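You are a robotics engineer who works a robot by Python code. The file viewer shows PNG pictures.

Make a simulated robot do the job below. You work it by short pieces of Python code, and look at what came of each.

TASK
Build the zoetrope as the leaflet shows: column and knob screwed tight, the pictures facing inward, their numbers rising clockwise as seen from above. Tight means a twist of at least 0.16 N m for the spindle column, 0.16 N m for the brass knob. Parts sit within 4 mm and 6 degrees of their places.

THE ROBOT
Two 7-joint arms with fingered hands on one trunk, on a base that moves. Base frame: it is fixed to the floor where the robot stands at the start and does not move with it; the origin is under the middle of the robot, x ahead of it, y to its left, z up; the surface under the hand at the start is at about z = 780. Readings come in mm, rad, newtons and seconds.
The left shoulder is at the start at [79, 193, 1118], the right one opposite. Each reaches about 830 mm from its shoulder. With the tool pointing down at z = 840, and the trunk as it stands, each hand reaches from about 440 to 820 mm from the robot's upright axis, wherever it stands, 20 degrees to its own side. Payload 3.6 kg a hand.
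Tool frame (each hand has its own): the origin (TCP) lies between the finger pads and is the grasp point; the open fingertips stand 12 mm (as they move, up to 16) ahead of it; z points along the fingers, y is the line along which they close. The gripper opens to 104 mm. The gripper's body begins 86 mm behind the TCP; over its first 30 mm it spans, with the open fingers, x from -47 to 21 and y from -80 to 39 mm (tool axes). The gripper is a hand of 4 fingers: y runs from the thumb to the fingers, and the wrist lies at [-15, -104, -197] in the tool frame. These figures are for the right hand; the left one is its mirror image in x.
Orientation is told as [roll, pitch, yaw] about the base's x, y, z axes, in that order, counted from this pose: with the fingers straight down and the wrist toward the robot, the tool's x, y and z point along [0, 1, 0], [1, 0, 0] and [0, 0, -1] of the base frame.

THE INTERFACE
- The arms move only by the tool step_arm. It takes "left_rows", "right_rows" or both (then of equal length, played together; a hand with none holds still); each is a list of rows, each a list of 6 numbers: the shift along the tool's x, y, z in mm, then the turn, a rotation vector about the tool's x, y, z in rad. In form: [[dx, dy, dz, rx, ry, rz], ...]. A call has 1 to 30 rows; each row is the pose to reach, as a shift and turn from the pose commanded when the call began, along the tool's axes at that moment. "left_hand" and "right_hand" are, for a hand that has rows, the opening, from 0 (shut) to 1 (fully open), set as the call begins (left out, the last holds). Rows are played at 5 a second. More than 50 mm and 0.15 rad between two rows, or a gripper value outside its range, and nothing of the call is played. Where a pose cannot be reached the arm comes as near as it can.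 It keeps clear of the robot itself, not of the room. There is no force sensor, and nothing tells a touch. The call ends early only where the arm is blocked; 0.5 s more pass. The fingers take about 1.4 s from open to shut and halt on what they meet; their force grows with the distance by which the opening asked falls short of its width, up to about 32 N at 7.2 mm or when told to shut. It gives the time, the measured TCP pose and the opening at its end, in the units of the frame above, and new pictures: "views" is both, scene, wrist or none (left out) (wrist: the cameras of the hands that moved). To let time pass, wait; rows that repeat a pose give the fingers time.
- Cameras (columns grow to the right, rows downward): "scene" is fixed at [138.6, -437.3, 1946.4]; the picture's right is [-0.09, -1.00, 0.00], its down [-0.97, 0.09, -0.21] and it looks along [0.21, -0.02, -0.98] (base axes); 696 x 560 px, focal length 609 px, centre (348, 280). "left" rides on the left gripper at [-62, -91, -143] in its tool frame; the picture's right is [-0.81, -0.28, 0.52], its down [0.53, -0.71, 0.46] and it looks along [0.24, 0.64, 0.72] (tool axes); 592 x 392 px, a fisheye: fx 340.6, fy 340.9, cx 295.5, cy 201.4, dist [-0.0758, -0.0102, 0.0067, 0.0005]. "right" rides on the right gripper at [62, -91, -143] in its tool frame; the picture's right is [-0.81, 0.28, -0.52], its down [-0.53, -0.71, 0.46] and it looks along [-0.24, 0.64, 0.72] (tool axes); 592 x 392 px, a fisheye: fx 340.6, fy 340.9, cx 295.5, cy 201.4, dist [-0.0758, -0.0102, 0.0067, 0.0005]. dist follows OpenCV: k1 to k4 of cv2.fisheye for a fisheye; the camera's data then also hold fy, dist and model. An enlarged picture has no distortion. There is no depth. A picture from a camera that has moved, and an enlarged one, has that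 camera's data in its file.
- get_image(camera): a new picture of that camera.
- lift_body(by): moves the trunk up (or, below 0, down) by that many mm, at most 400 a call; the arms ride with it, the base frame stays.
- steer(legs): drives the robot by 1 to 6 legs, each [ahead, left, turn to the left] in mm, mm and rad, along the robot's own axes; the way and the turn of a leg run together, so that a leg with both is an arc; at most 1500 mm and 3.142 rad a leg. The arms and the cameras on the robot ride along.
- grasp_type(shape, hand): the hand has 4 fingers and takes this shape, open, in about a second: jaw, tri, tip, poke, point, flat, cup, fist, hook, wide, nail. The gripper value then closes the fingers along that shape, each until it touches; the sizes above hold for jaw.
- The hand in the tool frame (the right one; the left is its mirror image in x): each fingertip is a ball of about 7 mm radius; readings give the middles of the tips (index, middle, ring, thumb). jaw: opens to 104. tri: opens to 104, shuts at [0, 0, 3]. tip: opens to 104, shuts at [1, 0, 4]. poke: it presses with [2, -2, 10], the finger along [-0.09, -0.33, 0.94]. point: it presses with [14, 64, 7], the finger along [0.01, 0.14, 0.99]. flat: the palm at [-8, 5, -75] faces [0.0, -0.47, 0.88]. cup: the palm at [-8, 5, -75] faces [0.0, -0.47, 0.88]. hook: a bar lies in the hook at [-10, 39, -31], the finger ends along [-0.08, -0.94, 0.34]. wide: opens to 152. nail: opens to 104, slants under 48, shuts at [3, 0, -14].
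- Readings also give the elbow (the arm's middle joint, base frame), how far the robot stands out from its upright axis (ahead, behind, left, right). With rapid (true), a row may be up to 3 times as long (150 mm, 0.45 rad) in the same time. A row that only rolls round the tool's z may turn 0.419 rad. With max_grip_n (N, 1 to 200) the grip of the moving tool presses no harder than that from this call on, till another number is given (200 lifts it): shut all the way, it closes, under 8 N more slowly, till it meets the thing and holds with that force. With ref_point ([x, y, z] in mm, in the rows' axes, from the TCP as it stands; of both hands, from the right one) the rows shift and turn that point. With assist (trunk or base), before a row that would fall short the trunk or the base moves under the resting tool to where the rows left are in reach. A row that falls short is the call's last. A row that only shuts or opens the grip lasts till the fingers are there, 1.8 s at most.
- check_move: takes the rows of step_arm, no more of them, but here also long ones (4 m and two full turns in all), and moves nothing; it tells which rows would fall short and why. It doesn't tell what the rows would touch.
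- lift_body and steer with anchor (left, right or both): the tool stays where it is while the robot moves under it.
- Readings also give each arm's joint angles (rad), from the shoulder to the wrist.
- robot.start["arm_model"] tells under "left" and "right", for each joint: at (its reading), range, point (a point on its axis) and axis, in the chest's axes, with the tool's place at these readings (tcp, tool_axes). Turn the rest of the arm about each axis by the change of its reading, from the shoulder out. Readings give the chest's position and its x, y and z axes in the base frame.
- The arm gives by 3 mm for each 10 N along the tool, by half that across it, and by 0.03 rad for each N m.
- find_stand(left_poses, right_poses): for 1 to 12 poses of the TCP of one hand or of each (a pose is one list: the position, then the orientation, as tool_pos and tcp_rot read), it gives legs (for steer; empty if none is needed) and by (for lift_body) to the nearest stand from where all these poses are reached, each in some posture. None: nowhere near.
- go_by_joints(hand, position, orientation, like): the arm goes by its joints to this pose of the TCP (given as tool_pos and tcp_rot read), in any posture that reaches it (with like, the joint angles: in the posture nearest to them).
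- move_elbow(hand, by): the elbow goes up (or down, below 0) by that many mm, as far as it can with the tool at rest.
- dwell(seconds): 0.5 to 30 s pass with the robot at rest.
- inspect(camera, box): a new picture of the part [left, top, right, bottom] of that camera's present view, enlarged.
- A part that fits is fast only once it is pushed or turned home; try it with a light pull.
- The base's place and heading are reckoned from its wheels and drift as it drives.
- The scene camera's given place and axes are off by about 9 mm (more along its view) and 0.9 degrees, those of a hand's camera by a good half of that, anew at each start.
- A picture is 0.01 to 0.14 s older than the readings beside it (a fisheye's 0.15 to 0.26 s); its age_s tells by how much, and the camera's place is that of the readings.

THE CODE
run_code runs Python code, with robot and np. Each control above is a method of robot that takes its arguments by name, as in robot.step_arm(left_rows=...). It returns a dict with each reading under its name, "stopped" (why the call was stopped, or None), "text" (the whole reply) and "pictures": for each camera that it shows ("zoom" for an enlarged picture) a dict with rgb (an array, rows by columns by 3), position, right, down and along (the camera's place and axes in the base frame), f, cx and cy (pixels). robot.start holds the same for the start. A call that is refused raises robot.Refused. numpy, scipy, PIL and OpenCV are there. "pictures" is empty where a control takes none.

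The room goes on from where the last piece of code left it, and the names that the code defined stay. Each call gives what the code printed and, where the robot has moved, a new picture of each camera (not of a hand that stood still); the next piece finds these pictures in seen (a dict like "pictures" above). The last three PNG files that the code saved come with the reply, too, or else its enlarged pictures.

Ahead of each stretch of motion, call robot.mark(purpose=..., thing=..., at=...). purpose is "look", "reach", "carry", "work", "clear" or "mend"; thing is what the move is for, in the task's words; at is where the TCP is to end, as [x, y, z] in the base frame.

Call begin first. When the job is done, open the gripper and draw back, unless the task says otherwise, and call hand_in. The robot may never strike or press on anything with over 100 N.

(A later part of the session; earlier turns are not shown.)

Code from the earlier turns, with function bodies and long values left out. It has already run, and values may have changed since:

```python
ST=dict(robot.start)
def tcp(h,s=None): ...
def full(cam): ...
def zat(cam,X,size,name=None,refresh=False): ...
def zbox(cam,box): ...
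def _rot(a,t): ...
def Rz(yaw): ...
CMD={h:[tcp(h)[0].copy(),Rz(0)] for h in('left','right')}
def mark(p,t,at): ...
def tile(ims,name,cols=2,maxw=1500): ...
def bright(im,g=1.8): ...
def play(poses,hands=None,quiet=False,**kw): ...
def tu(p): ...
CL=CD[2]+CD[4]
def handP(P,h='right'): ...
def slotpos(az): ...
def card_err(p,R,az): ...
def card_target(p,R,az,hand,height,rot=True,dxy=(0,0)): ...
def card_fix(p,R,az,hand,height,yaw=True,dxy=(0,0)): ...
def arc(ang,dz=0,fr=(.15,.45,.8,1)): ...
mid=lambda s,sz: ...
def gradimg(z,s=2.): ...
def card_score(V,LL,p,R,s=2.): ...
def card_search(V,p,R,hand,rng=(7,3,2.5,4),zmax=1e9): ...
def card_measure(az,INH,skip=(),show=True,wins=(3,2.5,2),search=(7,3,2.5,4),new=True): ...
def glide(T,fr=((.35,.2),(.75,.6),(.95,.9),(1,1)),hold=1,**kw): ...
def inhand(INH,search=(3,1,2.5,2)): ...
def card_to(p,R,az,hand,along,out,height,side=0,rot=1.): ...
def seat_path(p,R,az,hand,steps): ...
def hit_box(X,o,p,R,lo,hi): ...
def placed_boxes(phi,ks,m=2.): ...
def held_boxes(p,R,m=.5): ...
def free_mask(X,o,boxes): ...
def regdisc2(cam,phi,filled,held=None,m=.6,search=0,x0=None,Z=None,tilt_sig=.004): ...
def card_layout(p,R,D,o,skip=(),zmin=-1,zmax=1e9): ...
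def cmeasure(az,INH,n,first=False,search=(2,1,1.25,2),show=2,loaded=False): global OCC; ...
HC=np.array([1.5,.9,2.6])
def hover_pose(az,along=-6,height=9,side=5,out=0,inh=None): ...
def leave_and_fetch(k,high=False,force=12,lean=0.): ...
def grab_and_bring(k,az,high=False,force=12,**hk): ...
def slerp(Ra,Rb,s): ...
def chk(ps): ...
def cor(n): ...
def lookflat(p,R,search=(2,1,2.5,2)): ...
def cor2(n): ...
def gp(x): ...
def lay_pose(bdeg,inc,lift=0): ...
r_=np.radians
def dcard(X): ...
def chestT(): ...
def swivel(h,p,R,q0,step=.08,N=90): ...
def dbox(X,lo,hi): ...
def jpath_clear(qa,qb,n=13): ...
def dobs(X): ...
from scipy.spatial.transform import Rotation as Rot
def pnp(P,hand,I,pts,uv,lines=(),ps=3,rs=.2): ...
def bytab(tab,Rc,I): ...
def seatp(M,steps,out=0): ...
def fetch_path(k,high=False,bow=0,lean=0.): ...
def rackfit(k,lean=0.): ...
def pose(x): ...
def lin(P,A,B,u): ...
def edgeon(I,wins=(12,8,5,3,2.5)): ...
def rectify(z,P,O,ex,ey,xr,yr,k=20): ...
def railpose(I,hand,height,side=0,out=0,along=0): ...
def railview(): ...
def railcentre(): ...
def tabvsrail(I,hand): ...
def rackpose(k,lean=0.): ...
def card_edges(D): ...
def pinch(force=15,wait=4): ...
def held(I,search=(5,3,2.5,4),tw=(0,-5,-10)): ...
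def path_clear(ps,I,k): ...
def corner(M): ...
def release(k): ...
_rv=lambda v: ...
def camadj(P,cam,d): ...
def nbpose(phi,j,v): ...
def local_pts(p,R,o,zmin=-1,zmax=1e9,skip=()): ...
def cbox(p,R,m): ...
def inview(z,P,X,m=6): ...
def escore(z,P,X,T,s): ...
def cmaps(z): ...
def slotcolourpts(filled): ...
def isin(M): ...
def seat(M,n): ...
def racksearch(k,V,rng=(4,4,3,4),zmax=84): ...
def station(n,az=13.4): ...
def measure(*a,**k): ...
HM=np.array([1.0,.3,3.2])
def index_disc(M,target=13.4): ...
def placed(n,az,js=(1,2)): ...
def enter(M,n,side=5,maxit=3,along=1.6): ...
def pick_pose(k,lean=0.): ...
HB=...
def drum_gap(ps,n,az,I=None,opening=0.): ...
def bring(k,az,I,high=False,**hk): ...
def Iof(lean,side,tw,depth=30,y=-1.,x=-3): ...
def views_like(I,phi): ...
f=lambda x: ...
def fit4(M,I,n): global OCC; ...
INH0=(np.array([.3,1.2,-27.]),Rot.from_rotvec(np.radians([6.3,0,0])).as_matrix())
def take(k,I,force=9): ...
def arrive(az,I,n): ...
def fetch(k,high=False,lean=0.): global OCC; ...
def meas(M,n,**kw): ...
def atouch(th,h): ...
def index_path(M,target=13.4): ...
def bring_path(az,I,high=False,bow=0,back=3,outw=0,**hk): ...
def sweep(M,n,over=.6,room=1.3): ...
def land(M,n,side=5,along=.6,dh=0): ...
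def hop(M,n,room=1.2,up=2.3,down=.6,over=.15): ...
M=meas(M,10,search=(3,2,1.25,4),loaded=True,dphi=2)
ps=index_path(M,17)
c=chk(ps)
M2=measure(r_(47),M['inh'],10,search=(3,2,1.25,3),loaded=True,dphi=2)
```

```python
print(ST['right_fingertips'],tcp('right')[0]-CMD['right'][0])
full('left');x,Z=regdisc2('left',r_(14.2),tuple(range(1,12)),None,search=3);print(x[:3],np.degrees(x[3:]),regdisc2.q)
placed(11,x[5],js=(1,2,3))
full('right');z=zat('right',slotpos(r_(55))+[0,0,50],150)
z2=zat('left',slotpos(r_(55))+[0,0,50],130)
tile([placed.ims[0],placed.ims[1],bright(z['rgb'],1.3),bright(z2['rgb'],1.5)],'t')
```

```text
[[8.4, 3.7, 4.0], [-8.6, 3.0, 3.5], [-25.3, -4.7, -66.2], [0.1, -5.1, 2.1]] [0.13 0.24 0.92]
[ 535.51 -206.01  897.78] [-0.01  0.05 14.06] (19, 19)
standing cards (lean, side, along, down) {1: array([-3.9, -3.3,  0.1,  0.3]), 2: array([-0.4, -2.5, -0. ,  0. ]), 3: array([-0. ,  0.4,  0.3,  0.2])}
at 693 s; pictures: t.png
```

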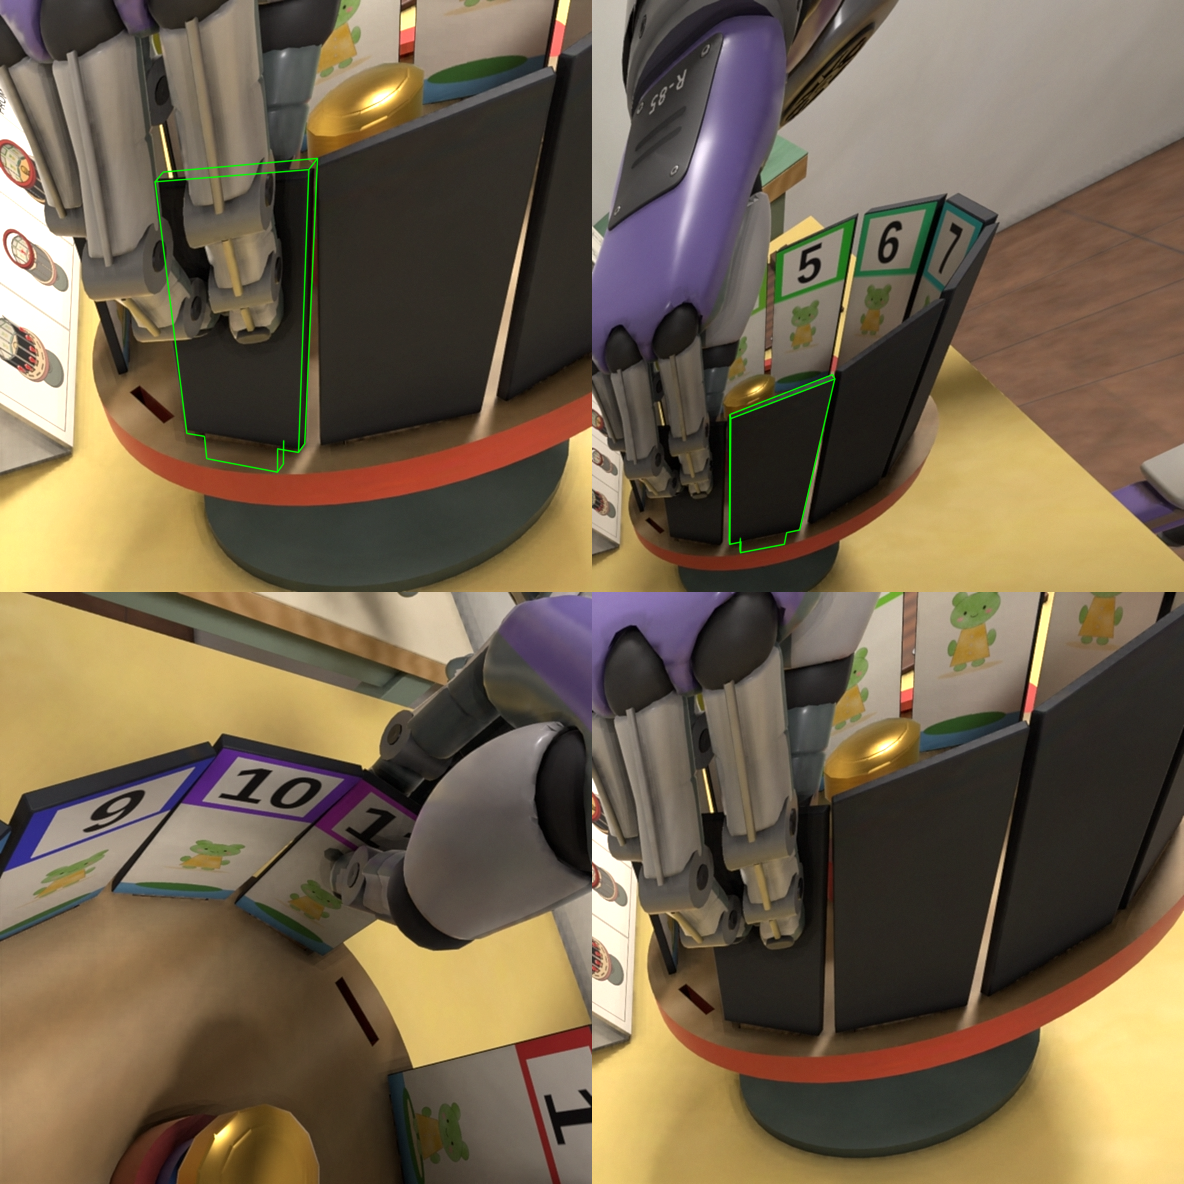

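```python
a=x[5]+r_(30);Rn=Rz(a)
def rel(hand,a): 
    d=Rz(a).T@(hand[0]-slotpos(a));return d*[1,1,-1],np.degrees(Rot.from_matrix(Rz(a).T@hand[1]).as_rotvec())
print('now',rel(M2['hand'],a),rel(tcp('right'),a),rel(CMD['right'],a))
print('at seat',rel(M['hand'],M['az']))
print(ST['text'][:1500])
```

```text
now (array([ 6.68, -0.03, 61.43]), array([-8.45, -3.11, -3.7 ])) (array([ 6.49,  0.37, 60.4 ]), array([-7.23, -2.18, -3.4 ])) (array([ 6.41,  0.1 , 59.48]), array([-7.37, -2.08, -3.49]))
at seat (array([ 0.89,  0.61, 62.8 ]), array([-7.66, -1.61, -2.11]))
clock: 693.1
left_tool_pos: [721.9, -21.8, 950.0]
left_tcp_rot: [0.002, 0.004, -1.31]
left_width: 44.0
left_shape: tri
left_fingertips: [[-9.3, 28.3, 2.4], [7.4, 28.9, 4.2], [24.7, -6.7, -54.7], [-0.6, -30.3, 3.3]]
left_joint angles: [2.346, 0.93, -1.817, 1.206, 2.218, -1.129, -0.935]
left_elbow: [442.6, 194.3, 1147.7]
right_tool_pos: [593.0, -143.9, 958.4]
right_tcp_rot: [-0.042, -0.125, 0.831]
right_width: 0.0
right_shape: tri
right_fingertips: [[8.4, 3.7, 4.0], [-8.6, 3.0, 3.5], [-25.3, -4.7, -66.2], [0.1, -5.1, 2.1]]
right_joint angles: [1.899, 0.264, -1.203, 1.744, 1.103, -1.187, 0.339]
right_elbow: [381.0, -484.6, 1049.3]
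right joints allow a turn about the tool's z of: [2.443, -1.745]
trunk travel left (down, up): [-344.0, 193.0]
robot x, y, heading: [64.0, -154.8, -0.235]
stands out: [663.0, 275.0, 505.0, 311.0]
chest position: [125.5, -169.6, 1122.3]
chest axes: [[0.8249, -0.1971, -0.5299], [0.2323, 0.9726, 0.0], [0.5154, -0.1231, 0.8481]]
at 693 s; pictures: none, as the robot has not moved
```

```python
p0,R0_=nbpose(x[5],1,np.r_[0,0,-.5,r_(-1.5),r_(-3.3),0]);hand=M2['hand']
I3=(hand[1].T@(p0-hand[0]),hand[1].T@R0_);print(I3[0],np.degrees(Rot.from_matrix(I3[1]).as_rotvec()))
M3=measure(a,I3,10,search=(2,1,1.25,2),loaded=True,dphi=1)
```

```text
[ -3.05   1.78 -28.7 ] [ 7.05 -0.23  3.5 ]
az 44.06 tab [-0.44 -0.17 -9.12] rot [-0.1 -4.6 -0.3] corner [ 0.15 -0.1  -8.08] POOR {'rH': [149, 283], 'rS': [30, 30], 'lH': [78, 177], 'lS': [22, 22], 'lN': [61, 71], 'rN': [103, 108]}
   in hand [ -0.1   2.6 -28.5] [ 7.2 -2.1  3.2] hand-cmd [0.3 0.4 2.9] cam [0.2 0.1 0.3] [ 0.1  0.2 -0. ] tilt [0.17 0.13] 20s
at 693 s; pictures: t.png
```

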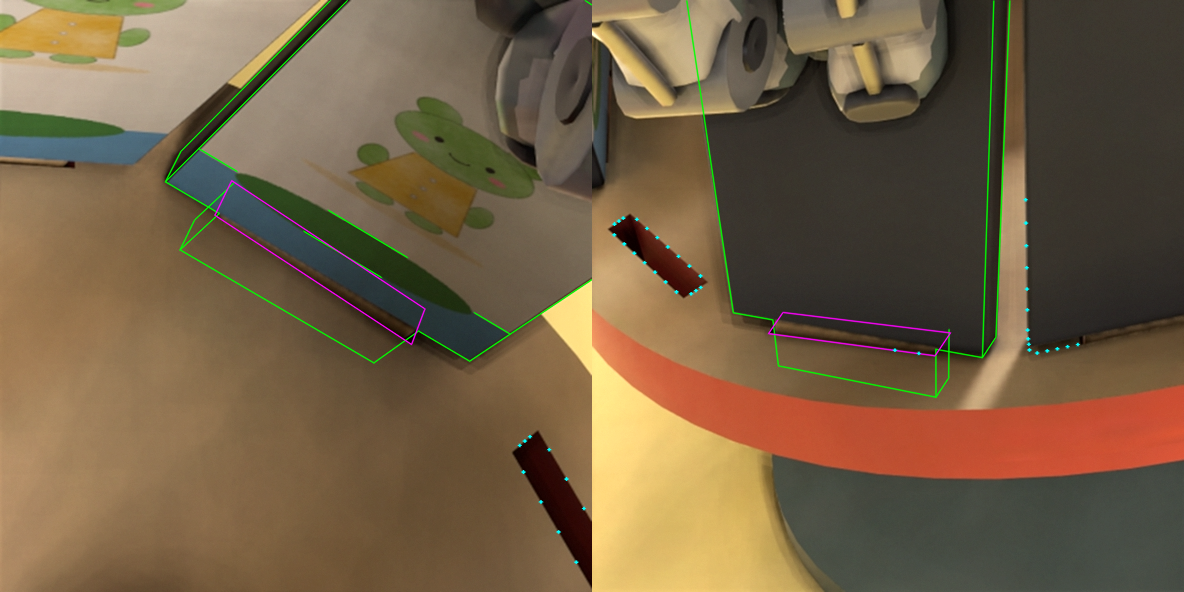

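```python
release(11);print(ST['right_fingertips'])
full('left');x,Z=regdisc2('left',r_(14.2),tuple(range(1,12)),None,search=3);print(x[:3],np.degrees(x[3:]),regdisc2.q)
placed(11,x[5],js=(1,2,3))
full('right');z=zat('right',slotpos(r_(55))+[0,0,50],150)
tile([placed.ims[0],bright(z['rgb'],1.3)],'t')
```

```text
[[8.9, 19.1, 3.8], [-8.8, 19.1, 3.9], [-24.3, -6.8, -55.7], [-0.1, -20.0, 3.4]]
[ 535.54 -206.08  897.81] [ 0.28  0.02 15.93] (20, 20)
standing cards (lean, side, along, down) {1: array([-1.6,  0. , -0. ,  0. ]), 2: array([-1.1,  0.3,  0. ,  0. ]), 3: array([-0.6, -0.1, -0.1,  0.3])}
at 695 s; pictures: scene, right, t.png
```

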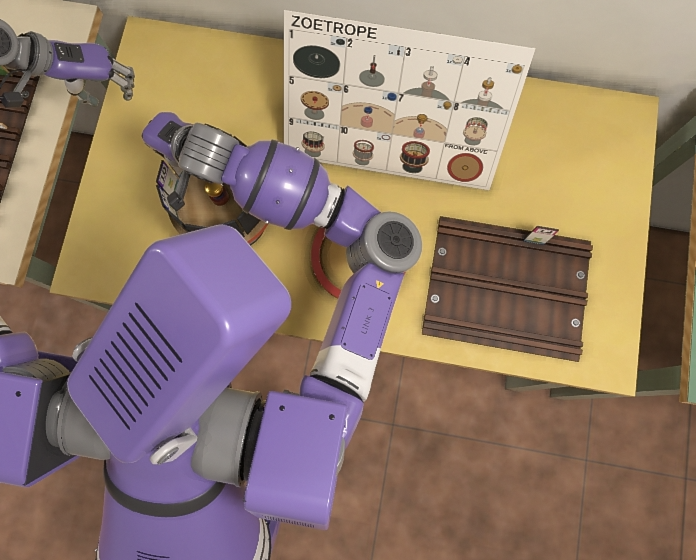

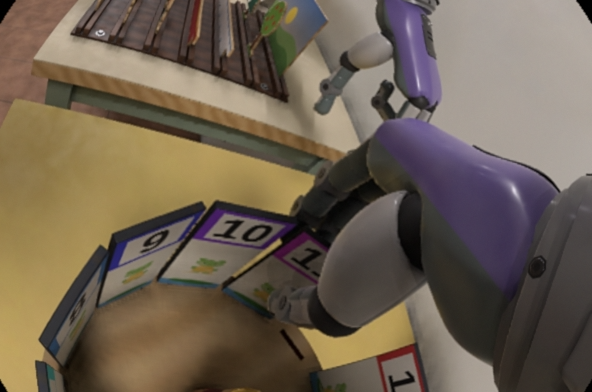

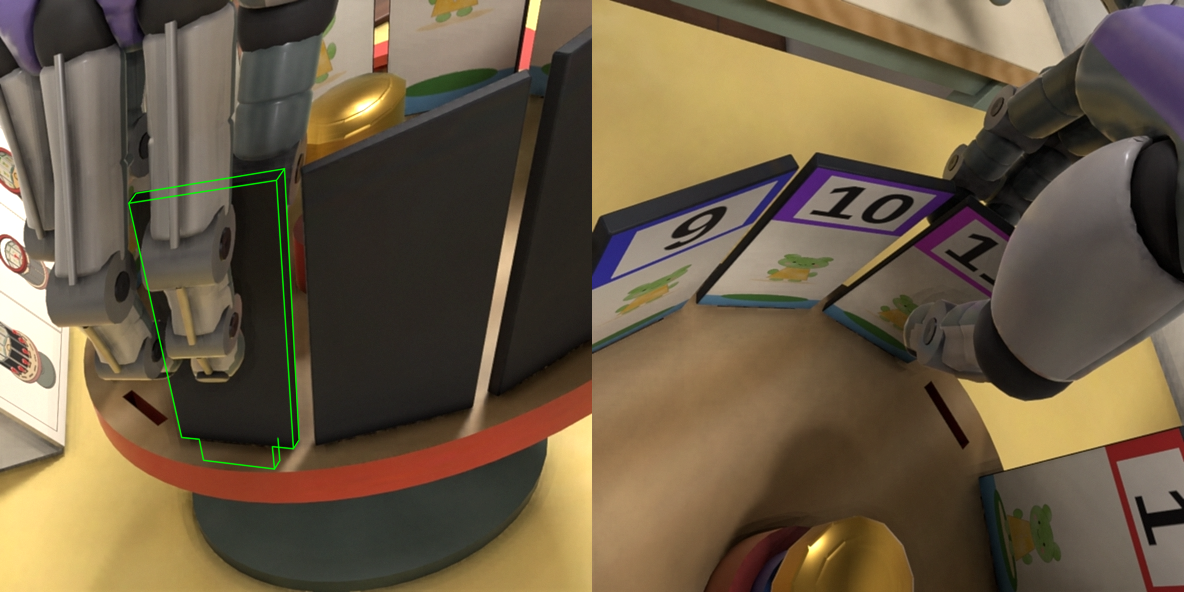

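```python
ps=fetch_path(12,True,0)[:-1];g=drum_gap(ps,11,x[5],None,opening=13);c=chk(ps);print(g,c);assert g[0]>4 and c.startswith('every')
mark('reach','card 12',ps[-1][0]);play({'right':ps},quiet=True);print(ST['right_elbow'])
OCC=[];p,R,hand=rackpose(12);I=(hand[1].T@(p-hand[0]),hand[1].T@R)
full('left');x,Z=regdisc2('left',r_(15.9),tuple(range(1,12)),None,search=3);print(x[:3],np.degrees(x[3:]),regdisc2.q);AZ=x[5]
placed(11,AZ,js=(1,2,11))
tile([rackpose.im,placed.ims[0],placed.ims[2]],'t')
```

```text
(np.float64(8.2), 'row 2 of 21, neighbour 1') every row is in reach
[56.6, -670.0, 1102.8]
card 12 off [ 1.3 -1.9  0.8] rot [-0.2   0.01  0.32] (np.int64(170), 182, 249) in hand [  0.56   0.15 -28.15] [5.81 0.4  0.99]
[ 535.54 -206.06  897.77] [ 0.32  0.05 15.93] (20, 20)
standing cards (lean, side, along, down) {1: array([-0.3,  0.5,  0.1,  0.1]), 2: array([-1. , -0.4, -0. , -0.1]), 11: array([0.3, 0.2, 0. , 0.3])}
at 699 s; pictures: scene, right, t.png
```

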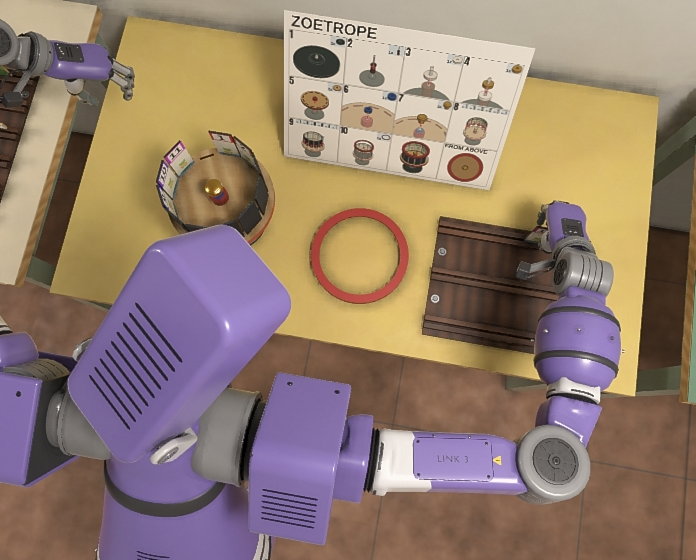

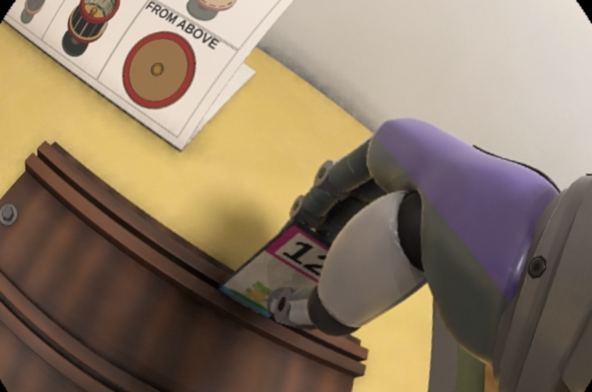

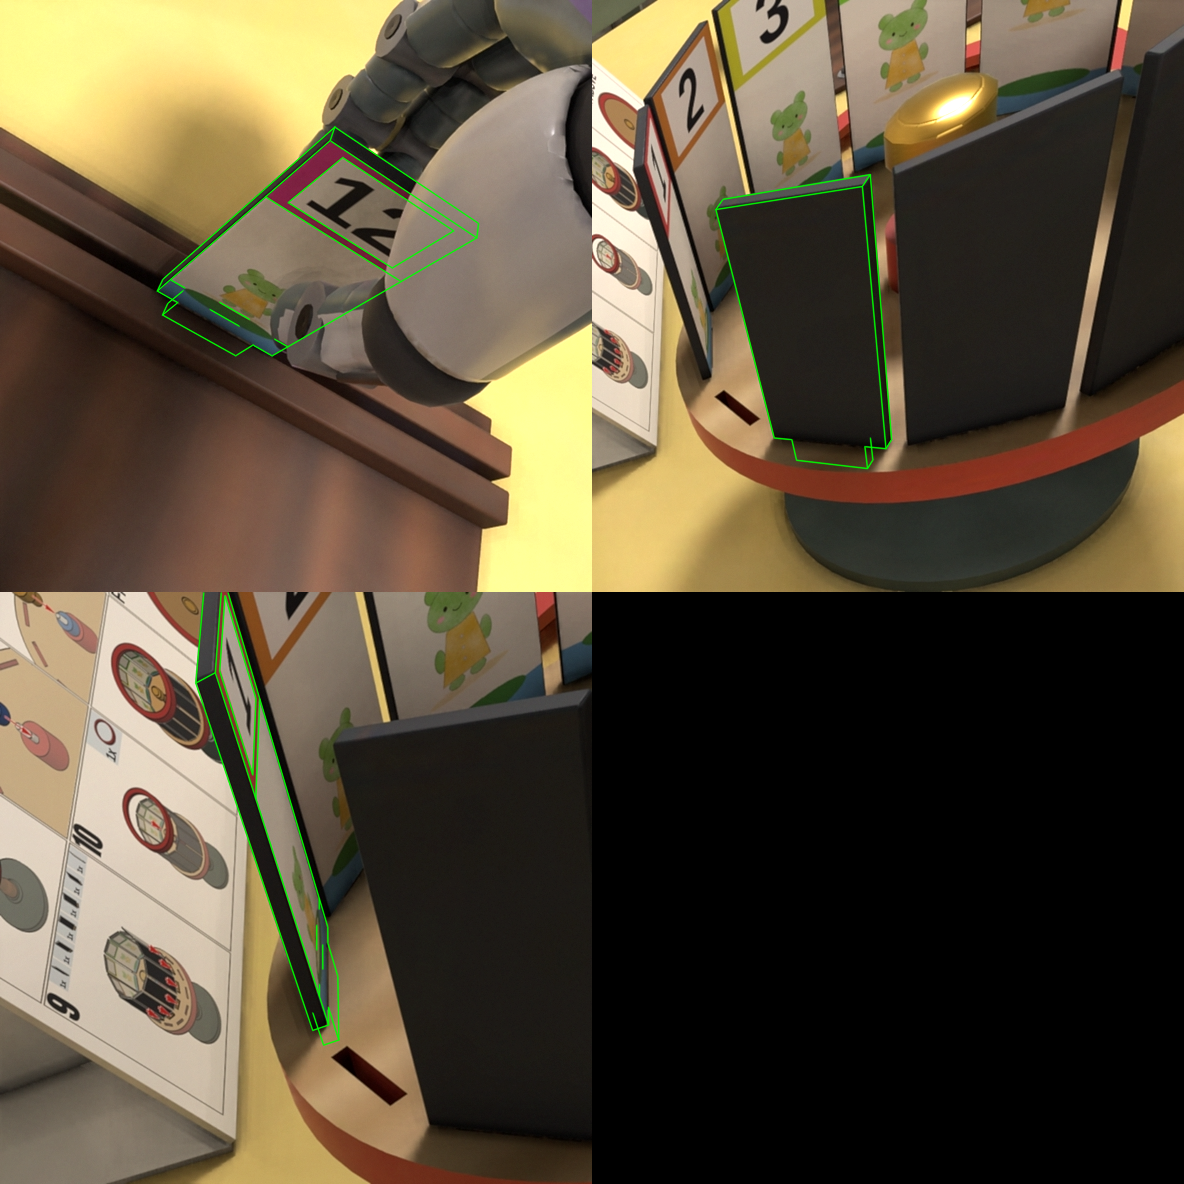

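```python
INH=take(12,I)
def hover_pose(az,along=-6,height=9,side=5,out=0,inh=None,lean=0):
    inh=inh or INH0;Rn=Rz(az);Rc=Rn@_rot((0,1,0),np.radians(side))@_rot((1,0,0),np.radians(lean));Rh=Rc@inh[1].T
    top=slotpos(az)+[0,0,height]+Rn@[along,out,0]-Rc@[0,0,CL];return top-Rh@inh[0]-HC,Rh
def card_to(p,R,az,hand,along,out,height,side=0,rot=1.,lean=0):
    Rn=Rz(az);Rw=Rn@_rot((0,1,0),np.radians(side))@_rot((1,0,0),np.radians(lean));tab=p+R@[0,0,CL]
    dR=Rot.from_rotvec(Rot.from_matrix(Rw@R.T).as_rotvec()*rot).as_matrix();pc_,Rc_=CMD['right']
    new=slotpos(az)+[0,0,height]+Rn@[along,out,0]+dR@(hand[0]-tab);return pc_+(new-hand[0]),dR@Rc_
print(HC,HM,HB)
for kw in(dict(back=0,outw=14,along=.6,height=6,side=3.5,lean=2.5,out=1.5),dict(back=0,outw=14,along=.6,height=6,side=3,lean=2.5,out=1)):
    ps=bring_path(AZ,INH,True,0,**kw);print(chk(ps),len(ps),drum_gap(ps[:-4],11,AZ,INH),drum_gap(ps,11,AZ,INH))
    print([ (np.round(Rz(AZ).T@(p-slotpos(AZ)),1)) for p,R in ps[-10:]])
```

```text
closed  [[9.3, 7.2, 3.8], [-8.9, 7.1, 3.9], [-24.8, -7.0, -61.4], [0.1, -6.3, 3.3]]
settled [[7.8, 7.0, 4.2], [-8.9, 7.1, 3.9], [-25.9, -5.0, -65.3], [0.1, -6.3, 3.3]]
lifted  [[8.6, 7.3, 4.3], [-8.9, 7.1, 3.9], [-25.3, -3.8, -65.0], [0.1, -6.3, 3.3]]
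in hand [ -0.84   2.96 -28.63] [6.47 2.29 1.82] (np.int64(173), 196, 290)
[1.5 0.9 2.6] [1.  0.3 3.2] [((9, 5, 3), 9), ((-9, 5, 3), 9), ((0, -9, 2), 9), ((9, 20, -22), 10), ((-9, 20, -22), 10), ((0, -28, -22), 12), ((9, 40, -50), 12), ((-9, 40, -50), 12), ((-27, 35, -45), 13), ((-25, -5, -55), 9), ((3, -45, -55), 20), ((0, 0, -100), 42), ((62, -91, -143), 30)]
every row is in reach 25 (np.float64(6.8), 'row 21 of 21, neighbour 11') (np.float64(2.3), 'row 25 of 25, neighbour 11')
[array([-122.1,  -65.2, -186.6]), array([ -86.4,  -40.2, -187. ]), array([ -50.7,  -15.2, -187.3]), array([ -15.6,    9.4, -187. ]), array([  -4.6,   13.4, -157.3]), array([  -4.6,    8.7, -119. ]), array([ -4.6,   5.4, -92.5]), array([ -4.6,   3.6, -77.7]), array([ -4.6,   3.2, -74.8]), array([ -4.6,   3.2, -74.8])]
every row is in reach 25 (np.float64(6.5), 'row 21 of 21, neighbour 11') (np.float64(2.2), 'row 24 of 25, neighbour 11')
[array([-121.6,  -65.6, -186.6]), array([ -85.9,  -40.6, -187. ]), array([ -50.2,  -15.7, -187.3]), array([ -15. ,    8.9, -187. ]), array([  -3.9,   12.9, -157.3]), array([  -3.9,    8.2, -119. ]), array([ -3.9,   4.9, -92.5]), array([ -3.9,   3.1, -77.8]), array([ -3.9,   2.7, -74.8]), array([ -3.9,   2.7, -74.8])]
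at 703 s; pictures: scene, right, 3266_zoom.png
```

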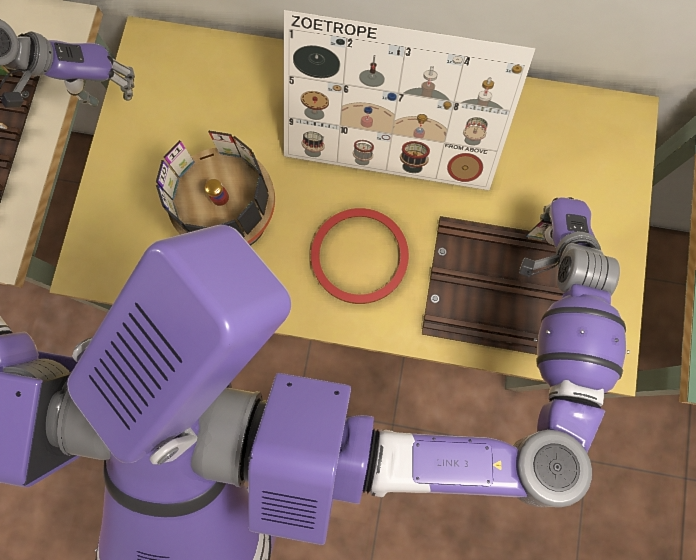

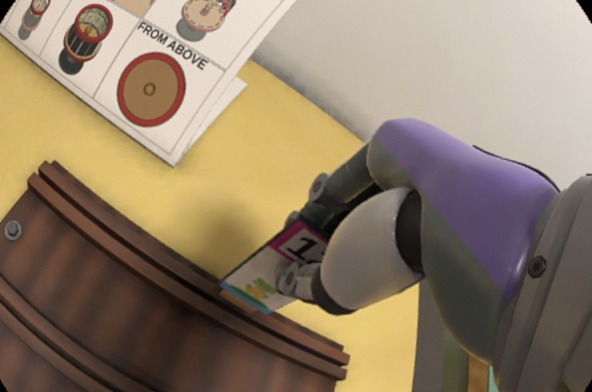

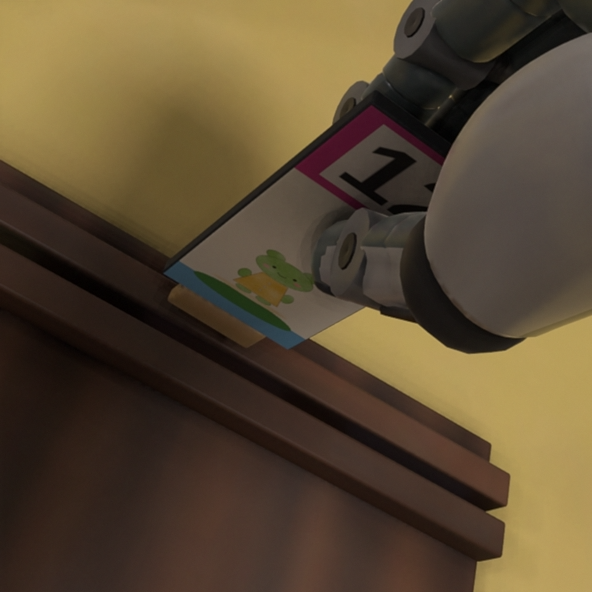

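```python
kw=dict(back=0,outw=15,along=.8,height=5.5,side=3.5,lean=2.5,out=2.2)
ps=bring_path(AZ,INH,True,0,**kw);print(chk(ps),drum_gap(ps,11,AZ,INH))
mark('carry','card 12',ps[-1][0]);play({'right':ps},quiet=True);print(ST['right_fingertips'],ST['right_elbow'])
M=arrive(AZ,INH,11);print(M['NB'])
```

```text
every row is in reach (np.float64(3.0), 'row 25 of 25, neighbour 11')
[[8.7, 6.0, 4.0], [-8.1, 7.3, 3.6], [-25.3, -3.8, -65.0], [0.1, -6.3, 3.3]] [385.8, -485.9, 1070.0]
az 15.80 tab [0.25 1.85 7.1 ] rot [1.9 2.9 0.2] corner [0.82 1.79 6.45] ok {'rH': [214, 386], 'rS': [19, 19], 'lH': [210, 254], 'lS': [12, 12], 'lN': [56, 73], 'rN': [170, 206]}
   in hand [ -0.6   2.9 -28. ] [5.7 1.8 2.7] hand-cmd [0.  0.4 4.9] cam [ 0.   1.8 -0.4] [-0.   1.9 -1.1] tilt [-0.02  0.04] 23s
{1: array([ 0.48, -0.03, -0.01, -0.  ,  0.  , -0.  ]), 2: array([ 0.38,  0.08,  0.15, -0.  , -0.01,  0.01]), 3: array([ 0.14,  0.13,  0.03,  0.  ,  0.  , -0.01]), 11: array([-0.46,  0.05,  0.04, -0.  ,  0.  , -0.  ]), 10: array([0., 0., 0., 0., 0., 0.])}
at 708 s; pictures: scene, right, t.png
```

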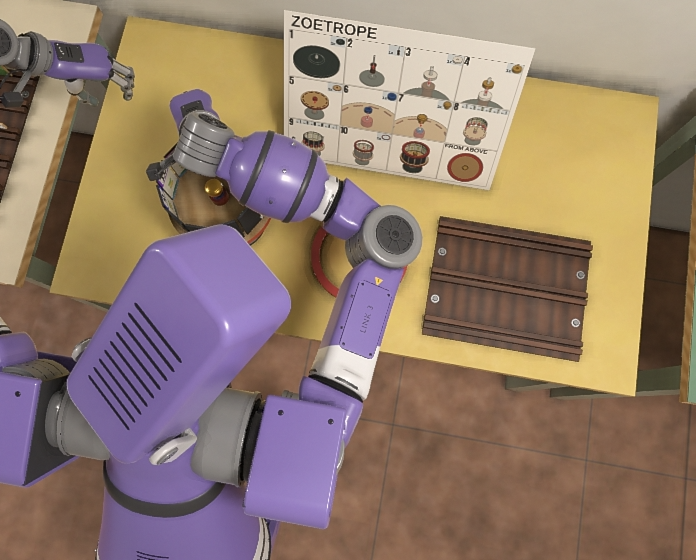

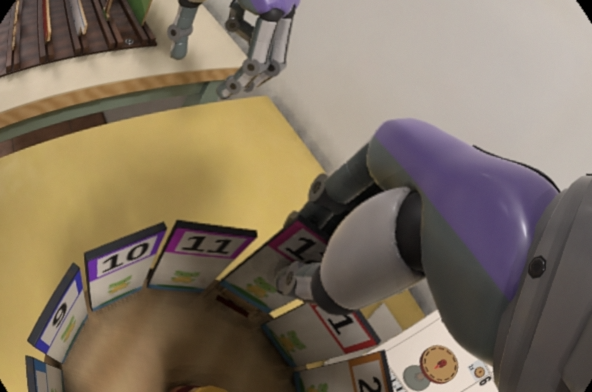

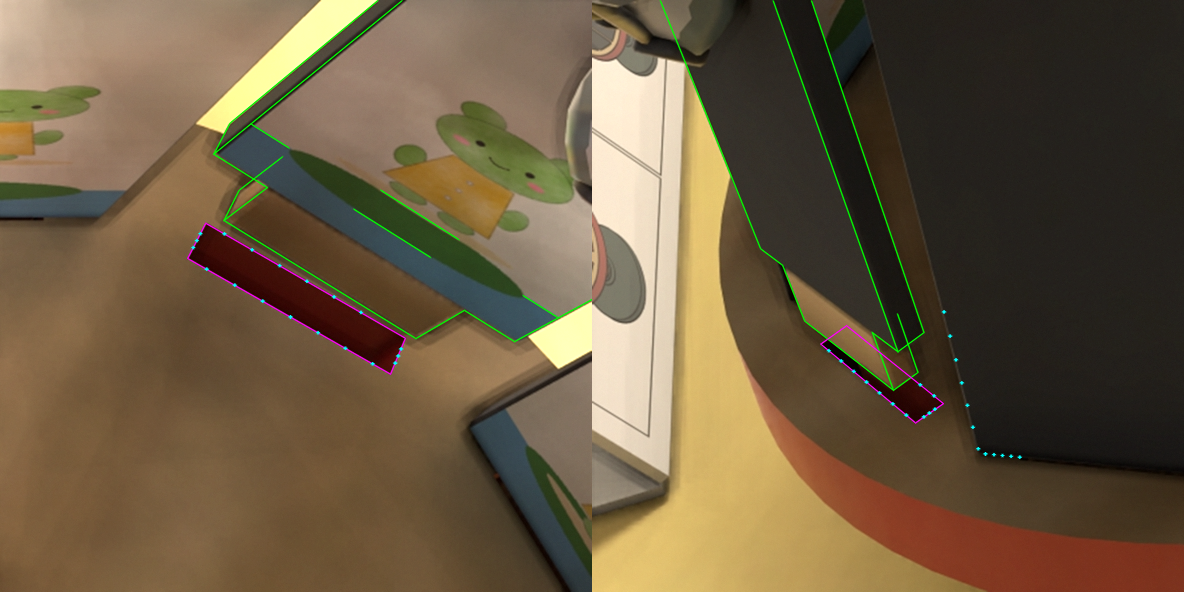

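```python
mark('work','card 12',CMD['right'][0]-[0,0,18])
T=card_to(M['p'],M['R'],M['az'],M['hand'],.3,0.1,2.6,side=3.2,lean=2)
glide(T,fr=((.6,.3),(1,.7),(1,1)),hold=0,quiet=True);M=meas(M,11);print(corner(M),isin(M),tcp('right')[0]-CMD['right'][0])
```

```text
az 15.85 tab [-0.23  0.64  2.22] rot [1.9 2.8 0.2] corner [0.34 0.58 1.59] ok {'rH': [219, 388], 'rS': [10, 10], 'lH': [217, 262], 'lS': [4, 5], 'lN': [42, 68], 'rN': [165, 204]}
   in hand [ -0.3   2.4 -28.6] [5.3 1.7 2.7] hand-cmd [0.9 0.5 4. ] cam [0.4 1.8 1.7] [0.5 1.8 1.4] tilt [ 0.04 -0.04] 25s
[0.34 0.58 1.59] False [-1.56  0.87  1.56]
at 709 s; pictures: scene, right, t.png
```

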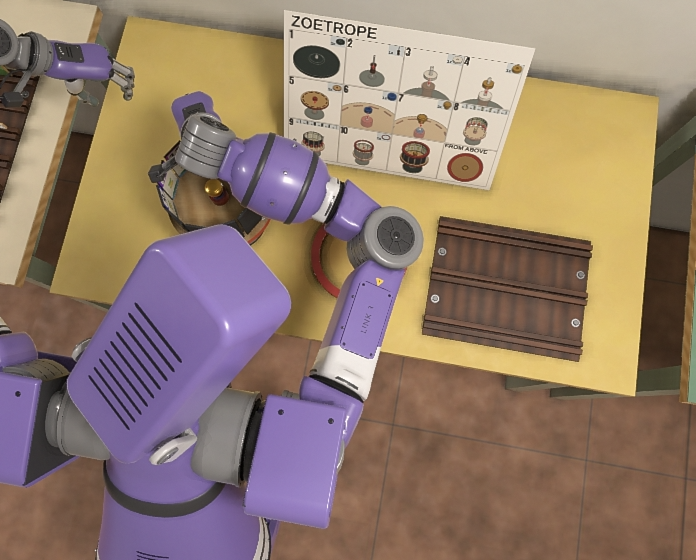

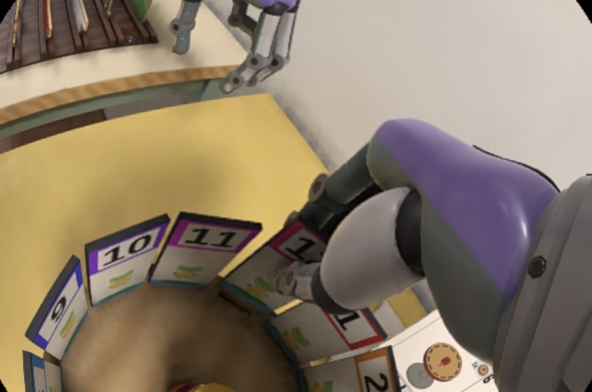

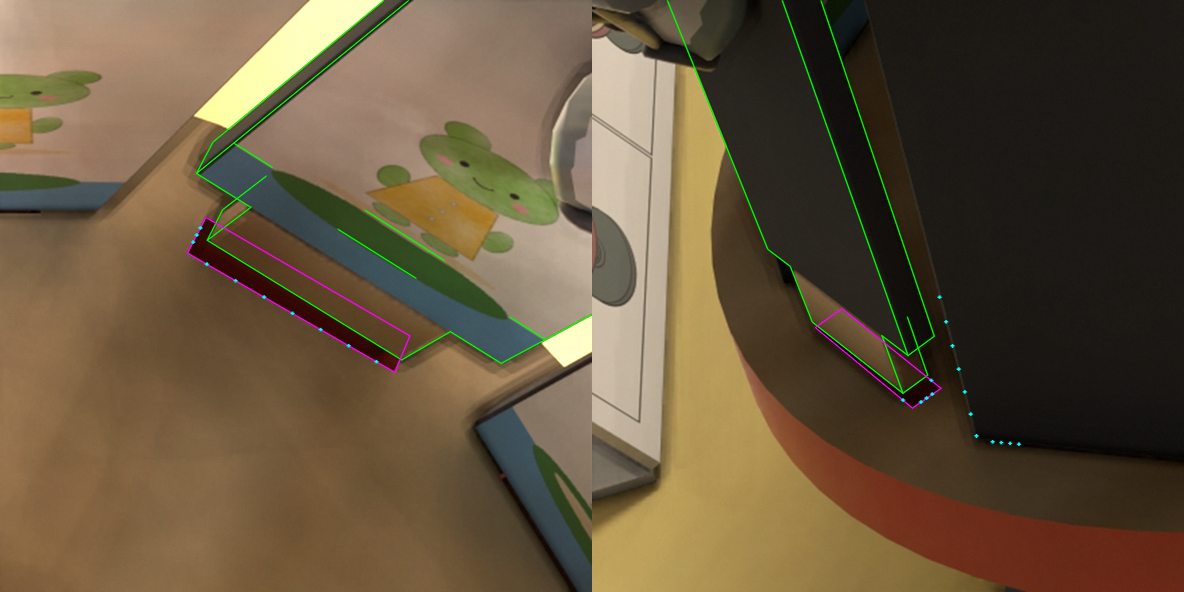

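```python
pc,Rc_=CMD['right'];Rn=Rz(M['az']);d=Rn@[.4,-.5,0]
play({'right':[(pc+d*s+[0,0,z],Rc_) for s,z in((.7,-.8),(1,-1.9),(1,-2.8))]},quiet=True)
M=meas(M,11);print(corner(M),isin(M),tcp('right')[0]-CMD['right'][0])
```

```text
az 15.72 tab [ 0.74  0.18 -1.35] rot [2.1 3.1 0.2] corner [ 1.31  0.12 -2.03] ok {'rH': [199, 343], 'rS': [5, 7], 'lH': [179, 216], 'lN': [52, 73], 'rN': [164, 206]}
   in hand [ -0.3   2.5 -28.6] [5.6 1.7 2.8] hand-cmd [1.1 0.6 3.2] cam [-0.2  0.1  0.7] [-0.3  0.   0.7] tilt [0.03 0.03] 24s
[ 1.31  0.12 -2.03] True [-0.47  0.52  0.06]
at 710 s; pictures: scene, right, t.png
```

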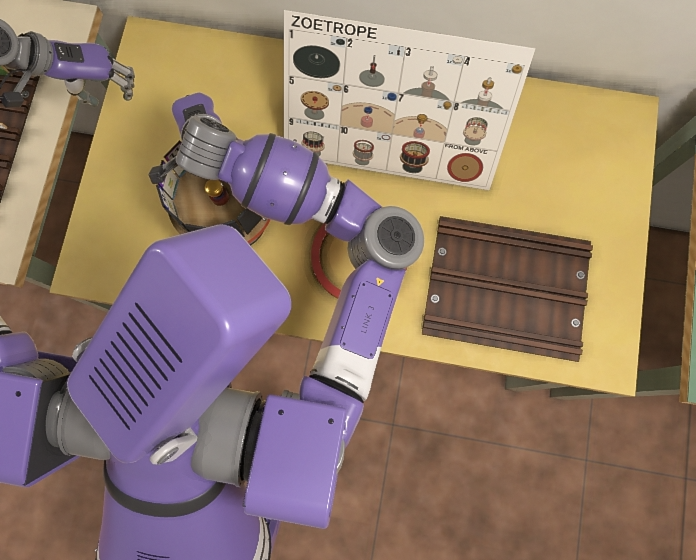

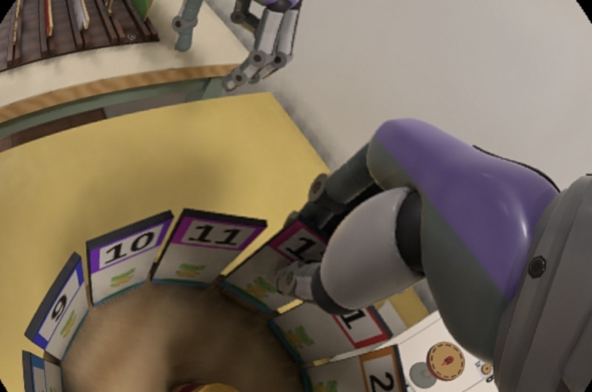

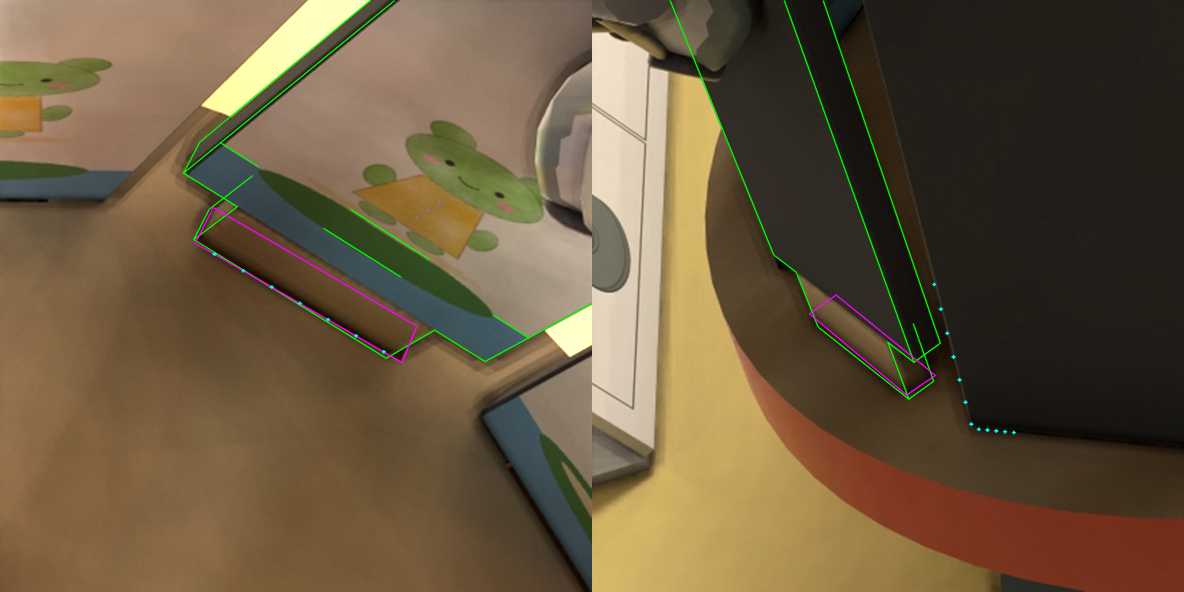

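```python
ps=[card_to(M['p'],M['R'],M['az'],M['hand'],al,0,h_,side=s,lean=l) for al,h_,s,l in[(0,-1.0,3.1,2),(-.5,-1.3,2.9,2),(-.5,-2.8,2.5,1.7),(-.4,-4.6,1.9,1.2)]]
play({'right':ps},quiet=True);M=meas(M,11);print(corner(M),isin(M),tcp('right')[0]-CMD['right'][0])
if M['ok'] and M['e'][2]<-2.2:
    ps=[card_to(M['p'],M['R'],M['az'],M['hand'],al,0,h_,side=s,lean=l) for al,h_,s,l in[(-.1,min(M['e'][2]-1.5,-5.5),1.3,.9),(-.2,-7.8,.8,.5),(-.2,-9.8,.2,.1),(-.2,-11.3,0,0),(-.2,-11.3,0,0)]]
    play({'right':ps},quiet=True);M=meas(M,11,search=(3,2,1.25,4),loaded=True,dphi=2);print(tcp('right')[0]-CMD['right'][0],ST['right_fingertips'])
```

```text
az 15.23 tab [ 0.44  0.07 -4.28] rot [ 1.8  2.5 -0.8] corner [ 1.    0.24 -4.84] POOR {'rH': [193, 325], 'rS': [0, 3], 'lH': [151, 198], 'lN': [51, 65], 'rN': [151, 201]}
   in hand [ -0.4   2.8 -28.5] [6.  1.8 2.9] hand-cmd [1.9 0.2 3.6] cam [-0.  -0.3  0.3] [-0.2 -0.5  0.9] tilt [0.01 0.01] 22s
[ 1.    0.24 -4.84] False [0.78 0.38 0.4 ]
at 711 s; pictures: scene, right, t.png
```

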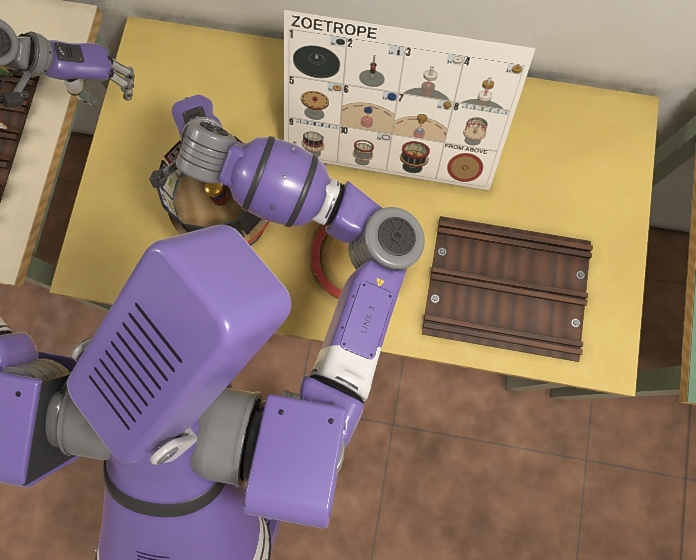

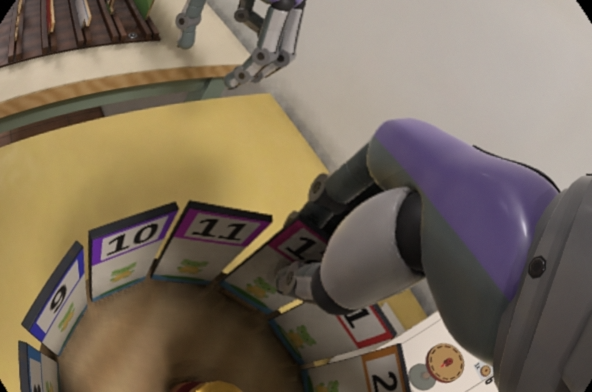

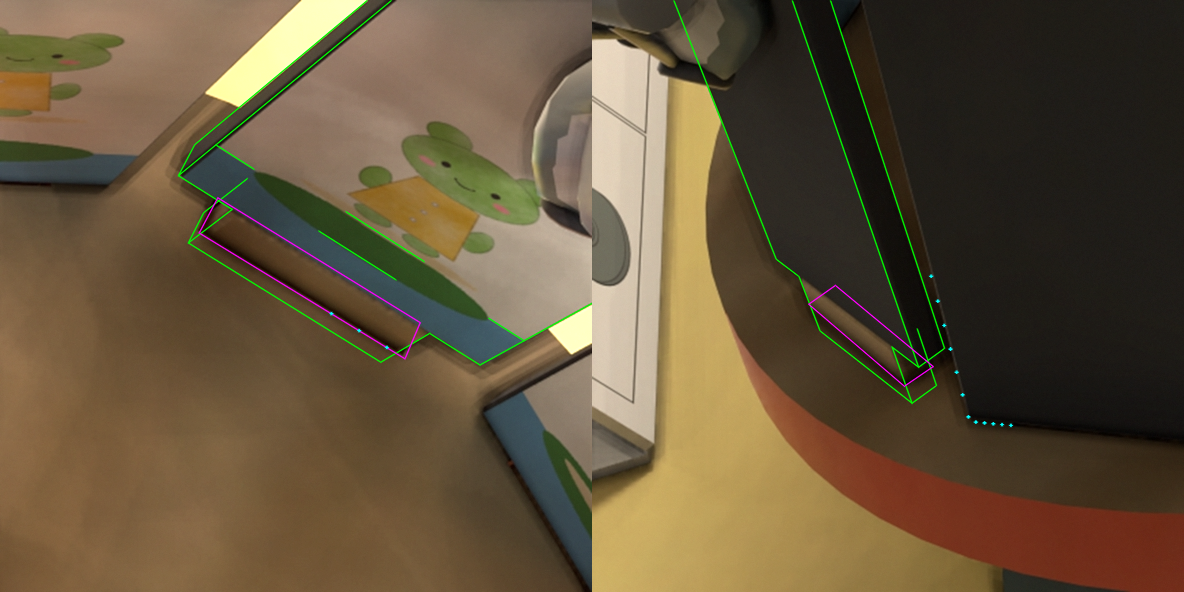

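```python
ps=[card_to(M['p'],M['R'],M['az'],M['hand'],al,0,h_,side=s,lean=l) for al,h_,s,l in[(.2,-6,1.7,1.2),(.1,-8,1.,.6),(0,-9.8,.3,.1),(0,-11.3,0,0),(0,-11.3,0,0)]]
play({'right':ps},quiet=True);M=meas(M,11,search=(3,2,1.25,4),loaded=True,dphi=2);print(tcp('right')[0]-CMD['right'][0],ST['right_fingertips'])
```

```text
az 16.04 tab [  0.92   0.28 -10.67] rot [-0.7  0.7  0.5] corner [  1.47   0.18 -10.82] ok {'rH': [173, 298], 'lH': [99, 138], 'lN': [37, 55], 'rN': [133, 189]}
   in hand [ -0.9   3.2 -28. ] [5.9 2.2 2.7] hand-cmd [0.4 1.5 4.6] cam [-0.3  0.2 -0.2] [-0.6  0.1  0. ] tilt [0.58 0.01] 23s
[-1.4   1.02  0.68] [[8.7, 6.0, 4.0], [-8.1, 7.3, 3.6], [-25.3, -3.8, -65.0], [0.1, -6.3, 3.3]]
at 713 s; pictures: scene, right, t.png
```

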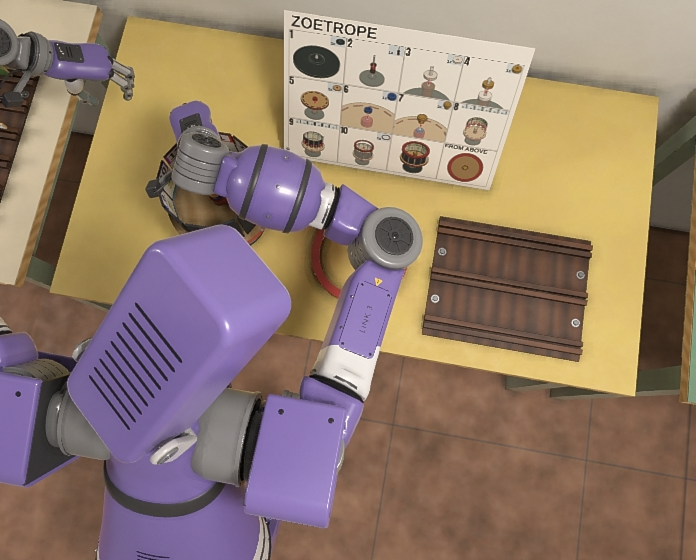

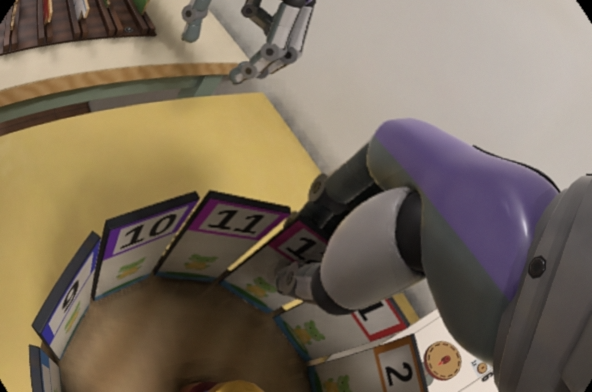

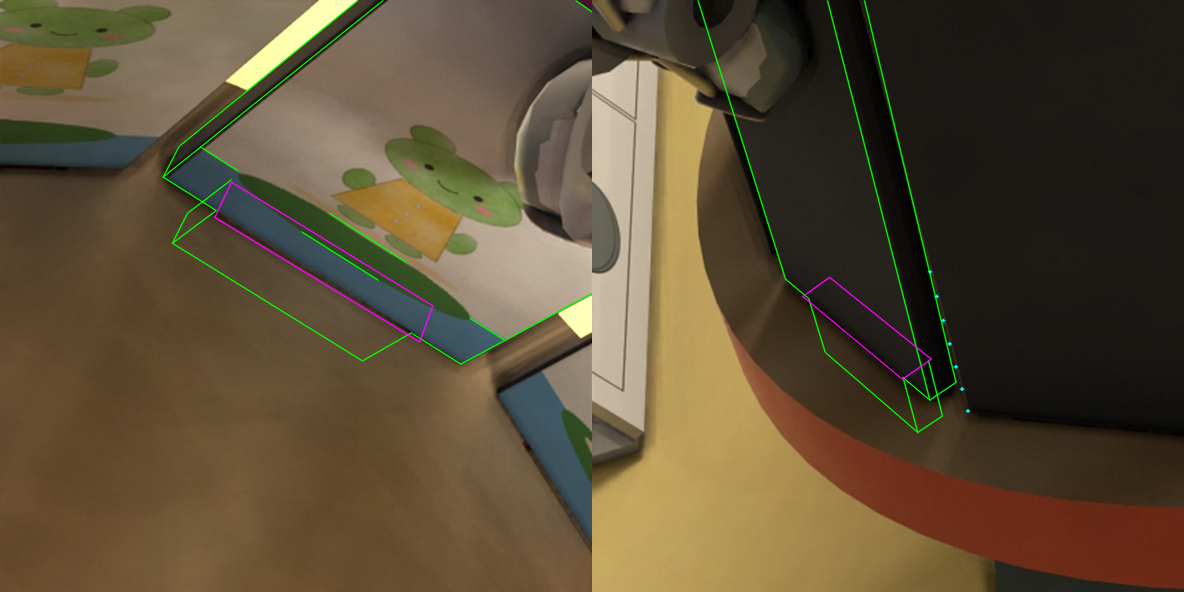

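```python
release(12);print(ST['right_fingertips'])
full('scene');full('left');full('right')
z1=zbox('scene',[340,128,392,170]) if True else None
```

```text
[[9.4, 19.0, 4.0], [-8.0, 19.8, 4.1], [-25.5, -7.5, -55.8], [-0.2, -20.9, 2.8]]
at 714 s; pictures: scene, right, 3340_zoom.png
```

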